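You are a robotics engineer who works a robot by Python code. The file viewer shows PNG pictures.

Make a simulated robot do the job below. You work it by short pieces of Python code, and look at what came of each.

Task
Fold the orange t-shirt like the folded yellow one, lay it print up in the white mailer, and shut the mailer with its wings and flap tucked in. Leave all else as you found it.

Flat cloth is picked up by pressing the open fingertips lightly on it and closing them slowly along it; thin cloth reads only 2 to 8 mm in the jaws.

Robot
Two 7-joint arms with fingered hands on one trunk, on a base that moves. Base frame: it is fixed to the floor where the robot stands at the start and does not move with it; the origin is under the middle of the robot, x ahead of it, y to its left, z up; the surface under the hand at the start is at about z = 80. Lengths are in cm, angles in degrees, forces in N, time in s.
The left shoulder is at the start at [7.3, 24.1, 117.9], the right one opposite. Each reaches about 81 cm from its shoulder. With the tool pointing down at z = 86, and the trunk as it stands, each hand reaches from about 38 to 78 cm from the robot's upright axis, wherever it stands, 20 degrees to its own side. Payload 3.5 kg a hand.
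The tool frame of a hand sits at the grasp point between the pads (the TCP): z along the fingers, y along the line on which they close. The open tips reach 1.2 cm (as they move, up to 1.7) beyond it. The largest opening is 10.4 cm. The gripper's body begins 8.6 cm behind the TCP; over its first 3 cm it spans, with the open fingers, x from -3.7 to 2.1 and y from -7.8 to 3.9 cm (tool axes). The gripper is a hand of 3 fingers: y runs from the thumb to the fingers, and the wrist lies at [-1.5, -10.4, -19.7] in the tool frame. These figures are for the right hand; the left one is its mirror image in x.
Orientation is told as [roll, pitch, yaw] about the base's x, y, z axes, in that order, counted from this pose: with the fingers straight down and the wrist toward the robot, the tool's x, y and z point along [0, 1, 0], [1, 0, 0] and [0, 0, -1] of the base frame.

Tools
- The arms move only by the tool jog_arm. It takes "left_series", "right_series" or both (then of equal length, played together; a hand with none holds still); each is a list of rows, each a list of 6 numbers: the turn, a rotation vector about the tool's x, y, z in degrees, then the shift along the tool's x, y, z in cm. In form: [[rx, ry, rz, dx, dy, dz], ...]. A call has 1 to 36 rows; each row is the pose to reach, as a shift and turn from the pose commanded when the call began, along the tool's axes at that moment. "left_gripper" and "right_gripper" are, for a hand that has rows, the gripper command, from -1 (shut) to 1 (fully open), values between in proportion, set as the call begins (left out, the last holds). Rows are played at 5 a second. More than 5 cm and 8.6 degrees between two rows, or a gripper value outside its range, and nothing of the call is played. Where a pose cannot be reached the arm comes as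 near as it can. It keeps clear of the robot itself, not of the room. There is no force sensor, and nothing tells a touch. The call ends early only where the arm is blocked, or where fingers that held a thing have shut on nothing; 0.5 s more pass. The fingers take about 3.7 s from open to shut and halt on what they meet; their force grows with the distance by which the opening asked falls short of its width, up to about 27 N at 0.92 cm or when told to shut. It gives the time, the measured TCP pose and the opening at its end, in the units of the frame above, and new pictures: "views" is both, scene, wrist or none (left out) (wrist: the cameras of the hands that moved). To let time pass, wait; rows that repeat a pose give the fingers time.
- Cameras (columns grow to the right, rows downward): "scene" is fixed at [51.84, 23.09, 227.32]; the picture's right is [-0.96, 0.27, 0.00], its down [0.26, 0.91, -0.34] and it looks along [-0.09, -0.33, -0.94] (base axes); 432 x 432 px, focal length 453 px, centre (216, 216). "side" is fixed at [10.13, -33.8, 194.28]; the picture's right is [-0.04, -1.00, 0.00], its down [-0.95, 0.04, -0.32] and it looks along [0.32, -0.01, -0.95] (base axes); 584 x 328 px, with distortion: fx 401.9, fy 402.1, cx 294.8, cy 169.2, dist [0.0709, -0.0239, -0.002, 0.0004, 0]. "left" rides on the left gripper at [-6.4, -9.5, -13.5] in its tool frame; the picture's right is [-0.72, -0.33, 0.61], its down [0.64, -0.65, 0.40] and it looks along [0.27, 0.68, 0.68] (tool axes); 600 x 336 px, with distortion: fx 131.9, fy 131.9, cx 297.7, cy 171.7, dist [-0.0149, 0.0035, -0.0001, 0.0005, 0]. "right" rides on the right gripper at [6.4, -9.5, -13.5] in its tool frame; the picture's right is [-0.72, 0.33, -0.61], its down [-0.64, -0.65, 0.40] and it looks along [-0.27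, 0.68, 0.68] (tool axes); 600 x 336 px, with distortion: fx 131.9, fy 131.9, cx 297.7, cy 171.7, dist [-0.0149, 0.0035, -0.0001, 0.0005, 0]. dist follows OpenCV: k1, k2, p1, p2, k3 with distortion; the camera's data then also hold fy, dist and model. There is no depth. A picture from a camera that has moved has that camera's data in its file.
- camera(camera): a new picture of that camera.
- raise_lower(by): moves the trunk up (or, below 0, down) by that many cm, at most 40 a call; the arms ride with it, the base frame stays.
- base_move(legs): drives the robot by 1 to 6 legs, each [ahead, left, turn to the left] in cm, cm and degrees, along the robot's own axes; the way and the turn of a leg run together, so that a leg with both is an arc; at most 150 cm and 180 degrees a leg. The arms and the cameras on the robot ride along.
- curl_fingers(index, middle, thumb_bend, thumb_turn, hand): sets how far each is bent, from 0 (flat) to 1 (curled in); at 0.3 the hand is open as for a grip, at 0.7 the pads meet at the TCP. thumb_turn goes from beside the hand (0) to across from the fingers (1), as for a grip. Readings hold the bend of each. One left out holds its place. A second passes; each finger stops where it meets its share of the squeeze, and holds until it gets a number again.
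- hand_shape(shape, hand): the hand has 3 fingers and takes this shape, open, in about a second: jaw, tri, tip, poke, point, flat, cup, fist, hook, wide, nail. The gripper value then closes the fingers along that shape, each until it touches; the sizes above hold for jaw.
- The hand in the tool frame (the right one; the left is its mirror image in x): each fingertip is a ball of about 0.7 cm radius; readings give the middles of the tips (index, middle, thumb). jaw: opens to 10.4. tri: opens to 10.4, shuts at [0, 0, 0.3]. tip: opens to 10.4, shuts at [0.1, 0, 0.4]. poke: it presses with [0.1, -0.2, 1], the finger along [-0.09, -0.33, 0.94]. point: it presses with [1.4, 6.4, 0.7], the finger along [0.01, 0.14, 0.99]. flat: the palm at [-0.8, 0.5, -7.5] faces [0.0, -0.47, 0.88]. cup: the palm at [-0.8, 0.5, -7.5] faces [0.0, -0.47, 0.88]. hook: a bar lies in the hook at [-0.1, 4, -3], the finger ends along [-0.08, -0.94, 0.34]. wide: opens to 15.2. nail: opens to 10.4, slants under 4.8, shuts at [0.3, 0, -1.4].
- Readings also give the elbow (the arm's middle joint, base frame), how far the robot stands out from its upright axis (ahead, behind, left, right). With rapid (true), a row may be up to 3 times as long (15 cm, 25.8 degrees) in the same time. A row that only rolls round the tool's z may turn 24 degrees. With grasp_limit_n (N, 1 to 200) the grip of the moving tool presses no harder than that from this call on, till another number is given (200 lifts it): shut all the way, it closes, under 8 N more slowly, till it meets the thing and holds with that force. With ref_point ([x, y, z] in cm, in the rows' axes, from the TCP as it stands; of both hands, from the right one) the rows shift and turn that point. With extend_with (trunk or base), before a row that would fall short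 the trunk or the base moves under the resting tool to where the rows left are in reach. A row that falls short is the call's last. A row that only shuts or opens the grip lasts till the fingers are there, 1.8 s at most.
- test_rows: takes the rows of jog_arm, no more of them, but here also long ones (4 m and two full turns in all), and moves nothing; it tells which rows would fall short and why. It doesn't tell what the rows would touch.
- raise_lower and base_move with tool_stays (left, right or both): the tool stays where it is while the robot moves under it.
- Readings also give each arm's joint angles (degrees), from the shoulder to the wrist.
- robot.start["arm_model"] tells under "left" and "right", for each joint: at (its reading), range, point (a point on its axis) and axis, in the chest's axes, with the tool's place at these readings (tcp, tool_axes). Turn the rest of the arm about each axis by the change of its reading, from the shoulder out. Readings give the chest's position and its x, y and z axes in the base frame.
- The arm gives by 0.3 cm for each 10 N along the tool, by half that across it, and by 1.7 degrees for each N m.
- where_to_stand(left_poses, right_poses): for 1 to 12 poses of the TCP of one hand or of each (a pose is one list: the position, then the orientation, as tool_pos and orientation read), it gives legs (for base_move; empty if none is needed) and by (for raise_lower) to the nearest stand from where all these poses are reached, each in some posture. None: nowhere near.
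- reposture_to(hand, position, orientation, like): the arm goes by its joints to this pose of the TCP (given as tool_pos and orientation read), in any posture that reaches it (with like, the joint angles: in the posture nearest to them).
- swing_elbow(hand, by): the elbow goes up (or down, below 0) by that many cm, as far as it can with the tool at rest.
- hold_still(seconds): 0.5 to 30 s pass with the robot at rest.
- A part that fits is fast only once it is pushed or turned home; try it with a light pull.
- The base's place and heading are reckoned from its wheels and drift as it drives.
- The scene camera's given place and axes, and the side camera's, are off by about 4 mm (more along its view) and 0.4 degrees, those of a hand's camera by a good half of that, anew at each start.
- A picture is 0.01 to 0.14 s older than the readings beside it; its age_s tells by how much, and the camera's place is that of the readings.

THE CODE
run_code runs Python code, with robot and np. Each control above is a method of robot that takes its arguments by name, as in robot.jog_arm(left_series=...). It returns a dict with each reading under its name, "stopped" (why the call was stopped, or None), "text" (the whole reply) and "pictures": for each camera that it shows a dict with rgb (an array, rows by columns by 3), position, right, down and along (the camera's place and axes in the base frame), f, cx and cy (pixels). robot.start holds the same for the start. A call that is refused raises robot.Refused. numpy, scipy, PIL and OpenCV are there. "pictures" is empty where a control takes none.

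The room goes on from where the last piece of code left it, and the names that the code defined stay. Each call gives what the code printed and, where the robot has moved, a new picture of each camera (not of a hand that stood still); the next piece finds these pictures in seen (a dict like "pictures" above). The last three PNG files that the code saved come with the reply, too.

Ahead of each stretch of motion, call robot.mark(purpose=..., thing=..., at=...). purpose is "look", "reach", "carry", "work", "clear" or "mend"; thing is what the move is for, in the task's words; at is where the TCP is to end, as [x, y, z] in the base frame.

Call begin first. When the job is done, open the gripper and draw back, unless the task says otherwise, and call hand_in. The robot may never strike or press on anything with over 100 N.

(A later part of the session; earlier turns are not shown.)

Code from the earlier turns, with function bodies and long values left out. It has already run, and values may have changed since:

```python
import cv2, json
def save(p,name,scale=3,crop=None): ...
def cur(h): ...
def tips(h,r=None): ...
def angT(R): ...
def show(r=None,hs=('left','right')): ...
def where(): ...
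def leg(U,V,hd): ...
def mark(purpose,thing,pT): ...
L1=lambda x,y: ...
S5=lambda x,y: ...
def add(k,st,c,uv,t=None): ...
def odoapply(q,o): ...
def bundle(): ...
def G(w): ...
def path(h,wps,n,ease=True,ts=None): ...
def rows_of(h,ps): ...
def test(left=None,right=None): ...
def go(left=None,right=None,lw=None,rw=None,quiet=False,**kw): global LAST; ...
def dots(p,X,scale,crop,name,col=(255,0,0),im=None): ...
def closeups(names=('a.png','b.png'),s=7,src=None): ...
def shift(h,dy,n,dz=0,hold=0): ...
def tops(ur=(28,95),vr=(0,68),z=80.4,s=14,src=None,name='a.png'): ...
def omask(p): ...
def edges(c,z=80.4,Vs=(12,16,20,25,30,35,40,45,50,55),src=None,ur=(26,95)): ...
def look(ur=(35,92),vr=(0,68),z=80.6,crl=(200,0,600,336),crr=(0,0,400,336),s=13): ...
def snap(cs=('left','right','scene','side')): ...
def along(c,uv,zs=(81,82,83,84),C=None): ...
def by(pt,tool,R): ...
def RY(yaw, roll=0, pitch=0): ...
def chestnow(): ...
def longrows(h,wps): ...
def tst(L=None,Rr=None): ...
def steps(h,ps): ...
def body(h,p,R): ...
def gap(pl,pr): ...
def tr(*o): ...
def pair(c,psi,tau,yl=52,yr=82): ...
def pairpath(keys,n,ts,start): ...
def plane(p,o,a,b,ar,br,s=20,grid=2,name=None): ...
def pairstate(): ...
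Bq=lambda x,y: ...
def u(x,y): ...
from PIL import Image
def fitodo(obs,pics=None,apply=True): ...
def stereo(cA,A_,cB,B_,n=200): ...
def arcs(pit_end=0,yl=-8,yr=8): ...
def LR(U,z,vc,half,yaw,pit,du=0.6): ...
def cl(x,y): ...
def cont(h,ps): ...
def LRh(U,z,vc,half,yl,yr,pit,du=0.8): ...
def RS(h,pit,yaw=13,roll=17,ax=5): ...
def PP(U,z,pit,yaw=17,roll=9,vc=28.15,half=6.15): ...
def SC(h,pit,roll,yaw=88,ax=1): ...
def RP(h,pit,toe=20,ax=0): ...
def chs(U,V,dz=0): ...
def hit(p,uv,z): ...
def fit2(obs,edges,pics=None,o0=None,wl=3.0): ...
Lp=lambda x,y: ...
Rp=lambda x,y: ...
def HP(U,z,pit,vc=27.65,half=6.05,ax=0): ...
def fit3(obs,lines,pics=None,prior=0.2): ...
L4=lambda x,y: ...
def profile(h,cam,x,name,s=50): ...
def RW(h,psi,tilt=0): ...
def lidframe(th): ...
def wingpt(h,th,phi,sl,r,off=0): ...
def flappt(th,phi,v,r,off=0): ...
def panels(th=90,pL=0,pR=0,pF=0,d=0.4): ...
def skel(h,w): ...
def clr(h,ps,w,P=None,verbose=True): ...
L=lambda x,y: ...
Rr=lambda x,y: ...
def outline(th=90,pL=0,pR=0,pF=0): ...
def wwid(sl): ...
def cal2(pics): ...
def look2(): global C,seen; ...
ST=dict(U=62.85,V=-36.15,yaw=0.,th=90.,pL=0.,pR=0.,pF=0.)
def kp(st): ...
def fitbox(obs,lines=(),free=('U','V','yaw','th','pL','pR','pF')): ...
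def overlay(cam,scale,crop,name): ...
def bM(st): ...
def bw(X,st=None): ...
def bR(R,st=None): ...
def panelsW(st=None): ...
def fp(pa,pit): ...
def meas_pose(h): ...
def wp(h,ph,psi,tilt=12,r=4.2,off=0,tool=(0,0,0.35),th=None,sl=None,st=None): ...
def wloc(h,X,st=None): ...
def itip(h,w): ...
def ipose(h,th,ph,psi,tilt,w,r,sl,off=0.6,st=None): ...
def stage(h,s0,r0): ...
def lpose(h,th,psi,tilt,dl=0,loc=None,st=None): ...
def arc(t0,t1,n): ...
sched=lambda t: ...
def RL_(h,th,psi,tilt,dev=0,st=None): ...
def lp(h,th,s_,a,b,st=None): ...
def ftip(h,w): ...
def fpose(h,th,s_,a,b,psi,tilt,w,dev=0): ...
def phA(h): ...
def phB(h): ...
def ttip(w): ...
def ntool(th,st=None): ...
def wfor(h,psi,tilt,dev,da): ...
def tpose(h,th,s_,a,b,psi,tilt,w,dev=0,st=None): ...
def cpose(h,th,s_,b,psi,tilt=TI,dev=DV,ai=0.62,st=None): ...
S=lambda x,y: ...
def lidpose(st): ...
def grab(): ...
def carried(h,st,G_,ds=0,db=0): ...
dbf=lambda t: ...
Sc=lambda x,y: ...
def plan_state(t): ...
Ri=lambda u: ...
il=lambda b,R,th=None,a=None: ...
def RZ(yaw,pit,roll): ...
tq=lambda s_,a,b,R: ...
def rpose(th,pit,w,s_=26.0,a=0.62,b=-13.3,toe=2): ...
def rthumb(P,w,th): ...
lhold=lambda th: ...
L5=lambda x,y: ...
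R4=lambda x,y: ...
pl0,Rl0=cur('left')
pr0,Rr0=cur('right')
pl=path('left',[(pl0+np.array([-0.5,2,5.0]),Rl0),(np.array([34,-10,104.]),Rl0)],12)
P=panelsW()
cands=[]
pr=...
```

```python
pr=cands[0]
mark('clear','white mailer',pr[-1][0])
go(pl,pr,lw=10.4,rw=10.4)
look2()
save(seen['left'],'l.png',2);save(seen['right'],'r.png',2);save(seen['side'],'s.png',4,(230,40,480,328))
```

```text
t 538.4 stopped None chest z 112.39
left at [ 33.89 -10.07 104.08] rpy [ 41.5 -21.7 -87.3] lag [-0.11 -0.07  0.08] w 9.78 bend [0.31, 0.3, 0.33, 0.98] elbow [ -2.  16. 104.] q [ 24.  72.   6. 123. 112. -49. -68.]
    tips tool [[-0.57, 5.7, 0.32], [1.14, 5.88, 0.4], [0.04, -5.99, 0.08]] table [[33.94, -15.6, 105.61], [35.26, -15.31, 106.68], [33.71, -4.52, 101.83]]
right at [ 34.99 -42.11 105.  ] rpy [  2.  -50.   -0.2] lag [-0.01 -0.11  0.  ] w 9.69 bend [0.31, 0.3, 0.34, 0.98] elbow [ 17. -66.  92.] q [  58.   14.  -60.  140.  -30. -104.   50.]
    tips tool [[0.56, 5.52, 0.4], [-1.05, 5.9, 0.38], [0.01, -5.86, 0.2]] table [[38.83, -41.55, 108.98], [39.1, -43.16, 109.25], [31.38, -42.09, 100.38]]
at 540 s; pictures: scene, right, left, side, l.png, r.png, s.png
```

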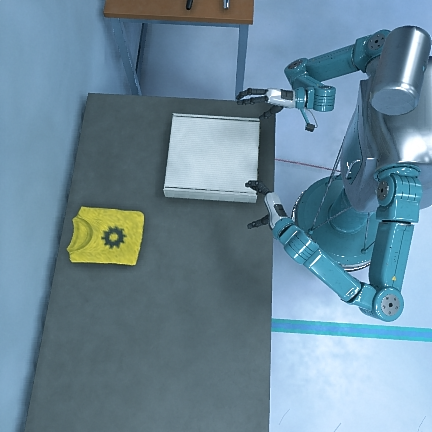

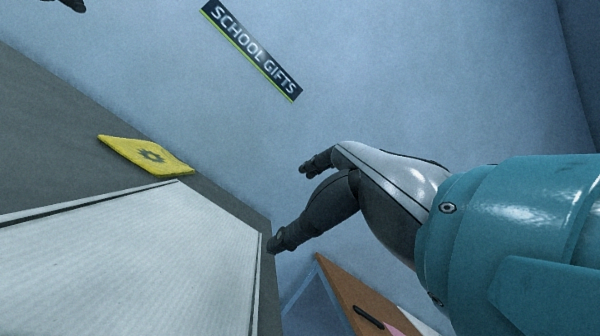

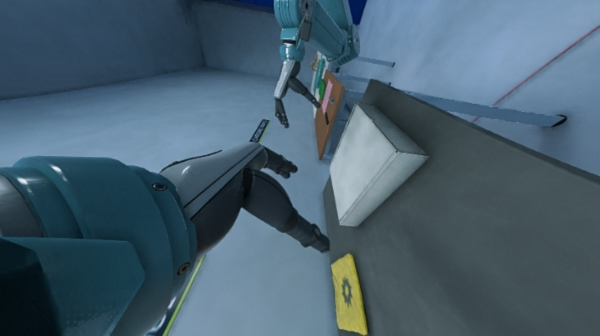

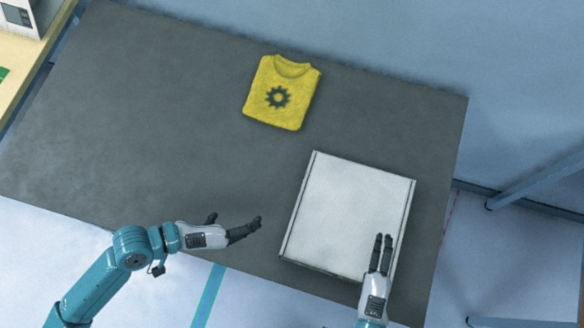

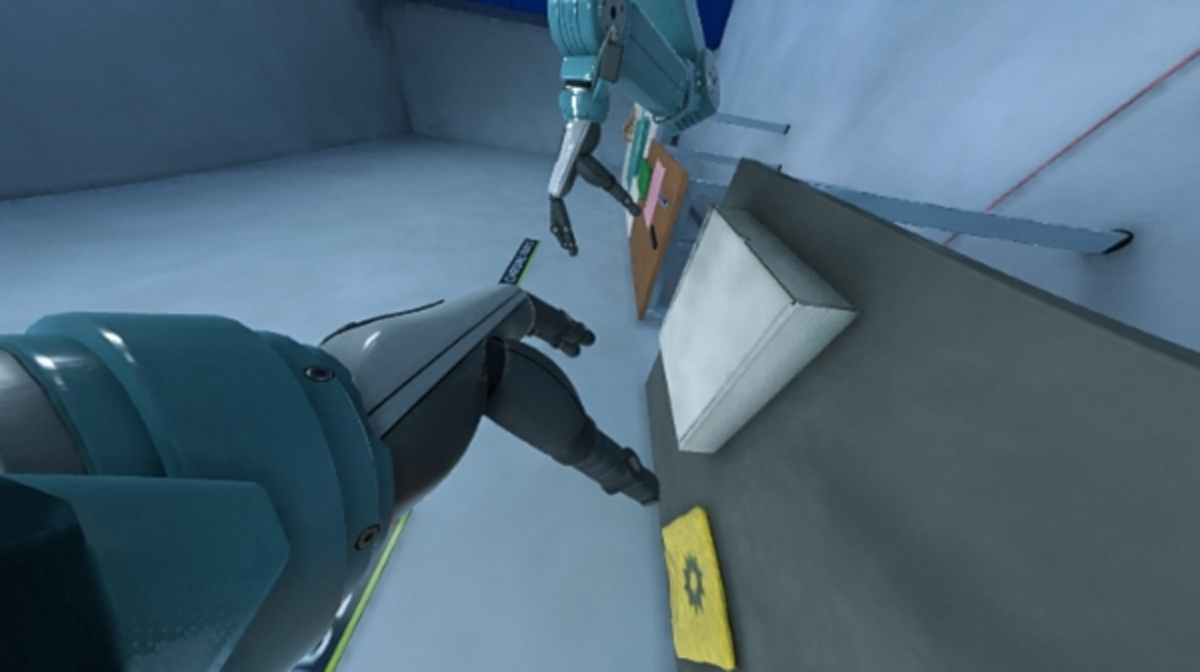

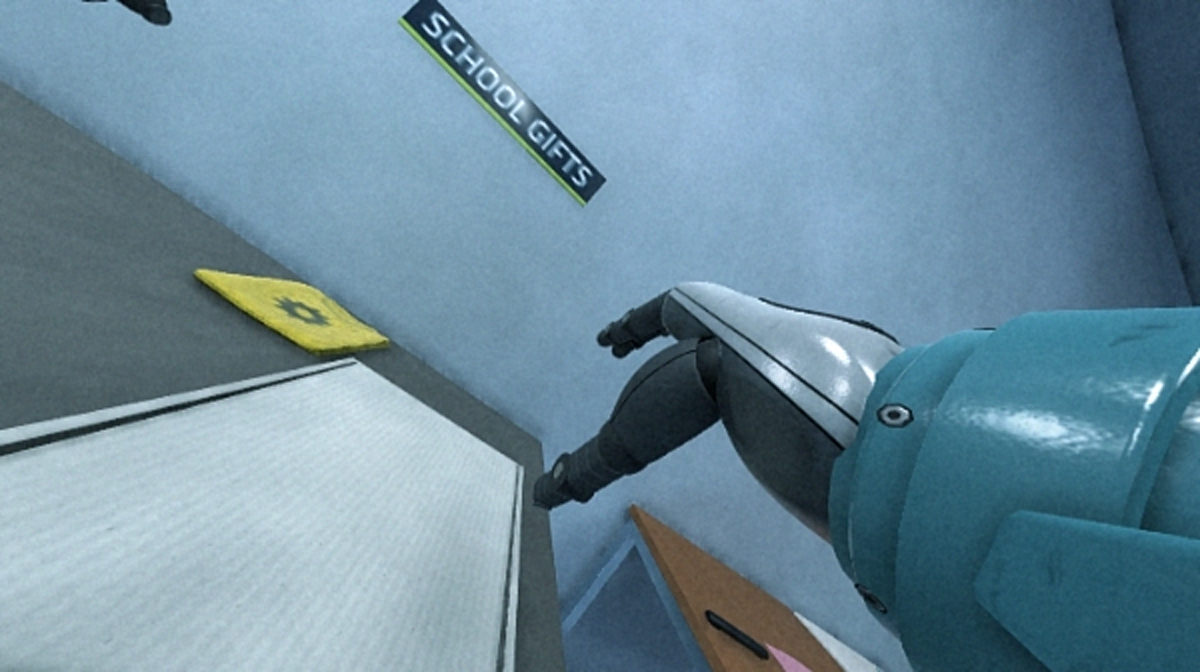

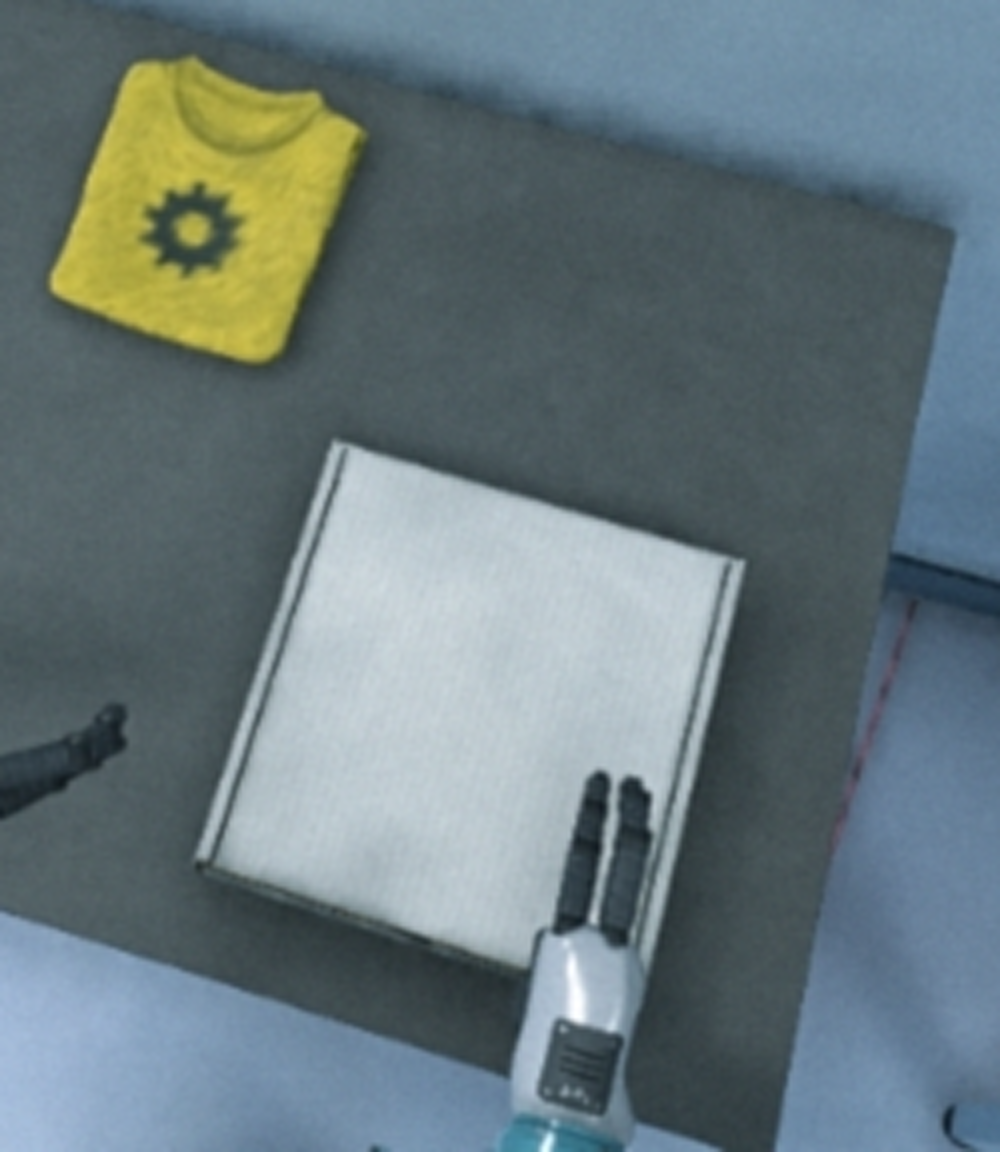

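```python
before=seen['left']['rgb'].copy()
robot.hold_still(seconds=6)
look2()
after=seen['left']['rgb']
cr=lambda im:cv2.resize(np.ascontiguousarray(im[90:240,310:440]),None,fx=4.5,fy=4.5,interpolation=cv2.INTER_CUBIC)
Image.fromarray(np.hstack([cr(before),cr(after)])).save('l.png')
s0=robot.start['pictures']['scene']['rgb'];s1=seen['scene']['rgb']
Image.fromarray(cv2.resize(np.hstack([s0,s1]),None,fx=1.8,fy=1.8,interpolation=cv2.INTER_CUBIC)).save('s.png')
print(np.abs(before[90:240,310:440].astype(float)-after[90:240,310:440]).mean())
```

```text
0.9505641025641025
at 550 s; pictures: scene, side, l.png, s.png
```

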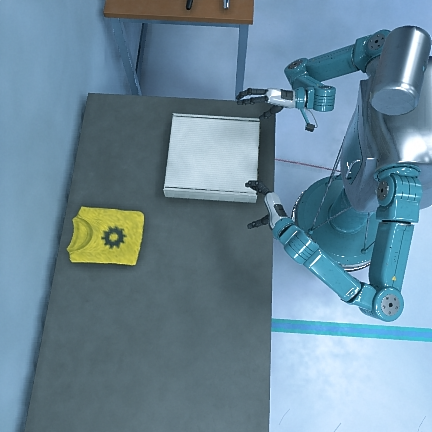

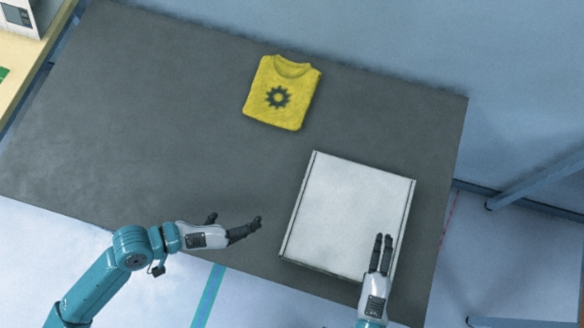

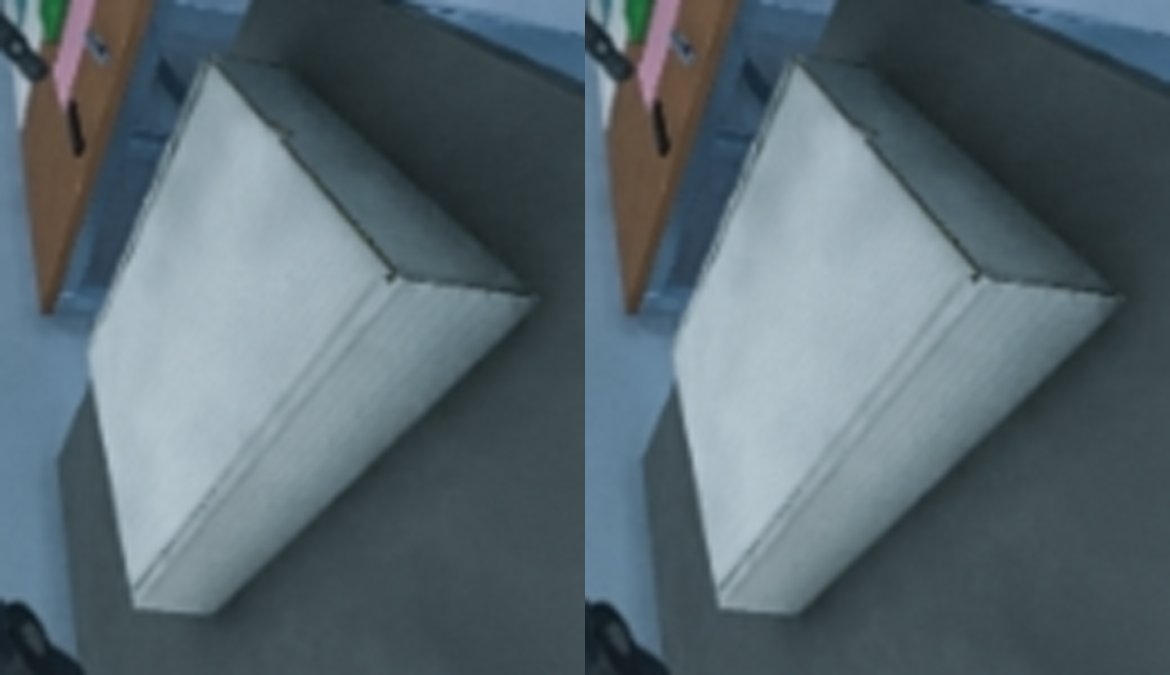

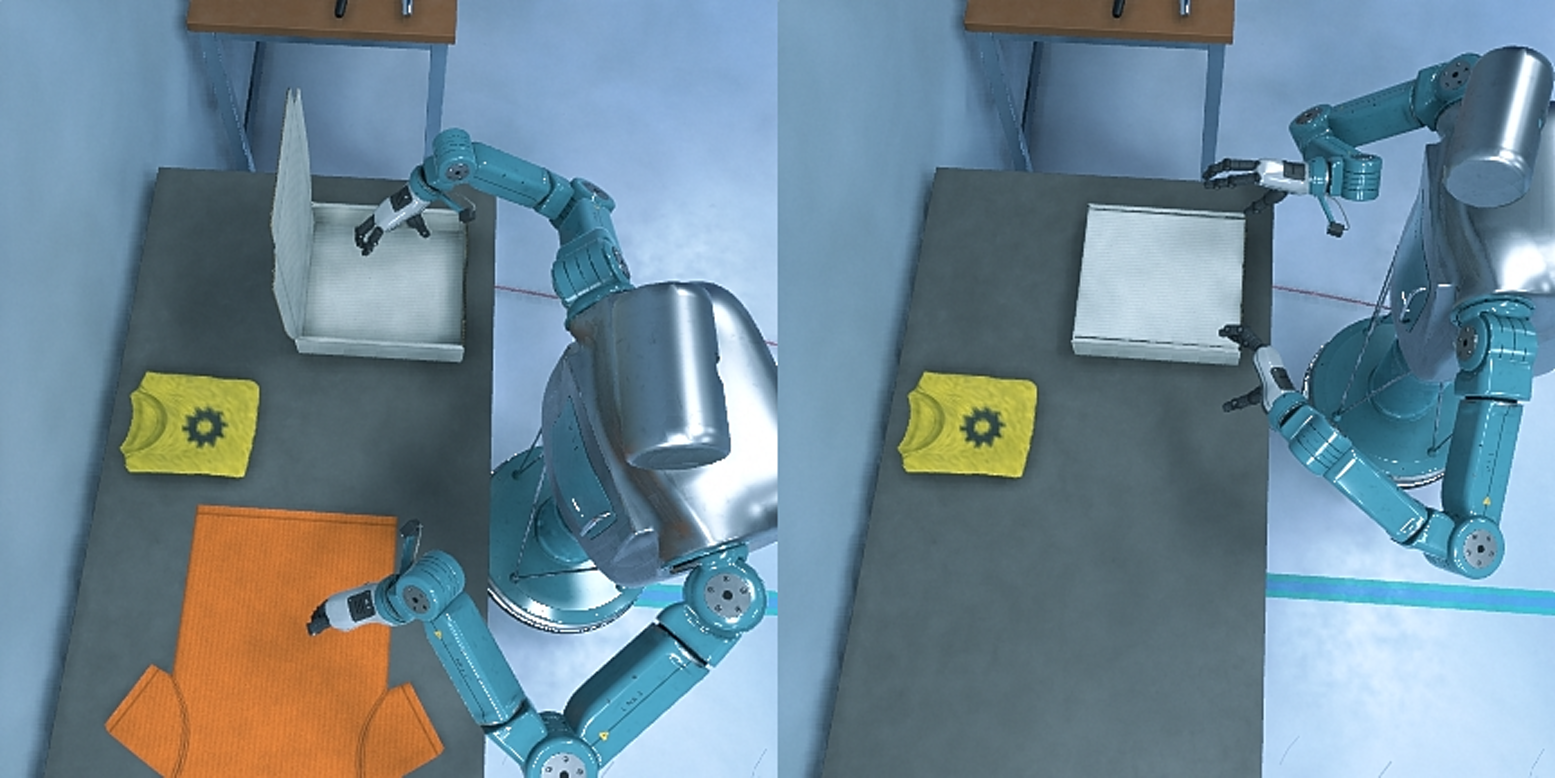

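Request:
hand_in()

```text
Handed in.
```

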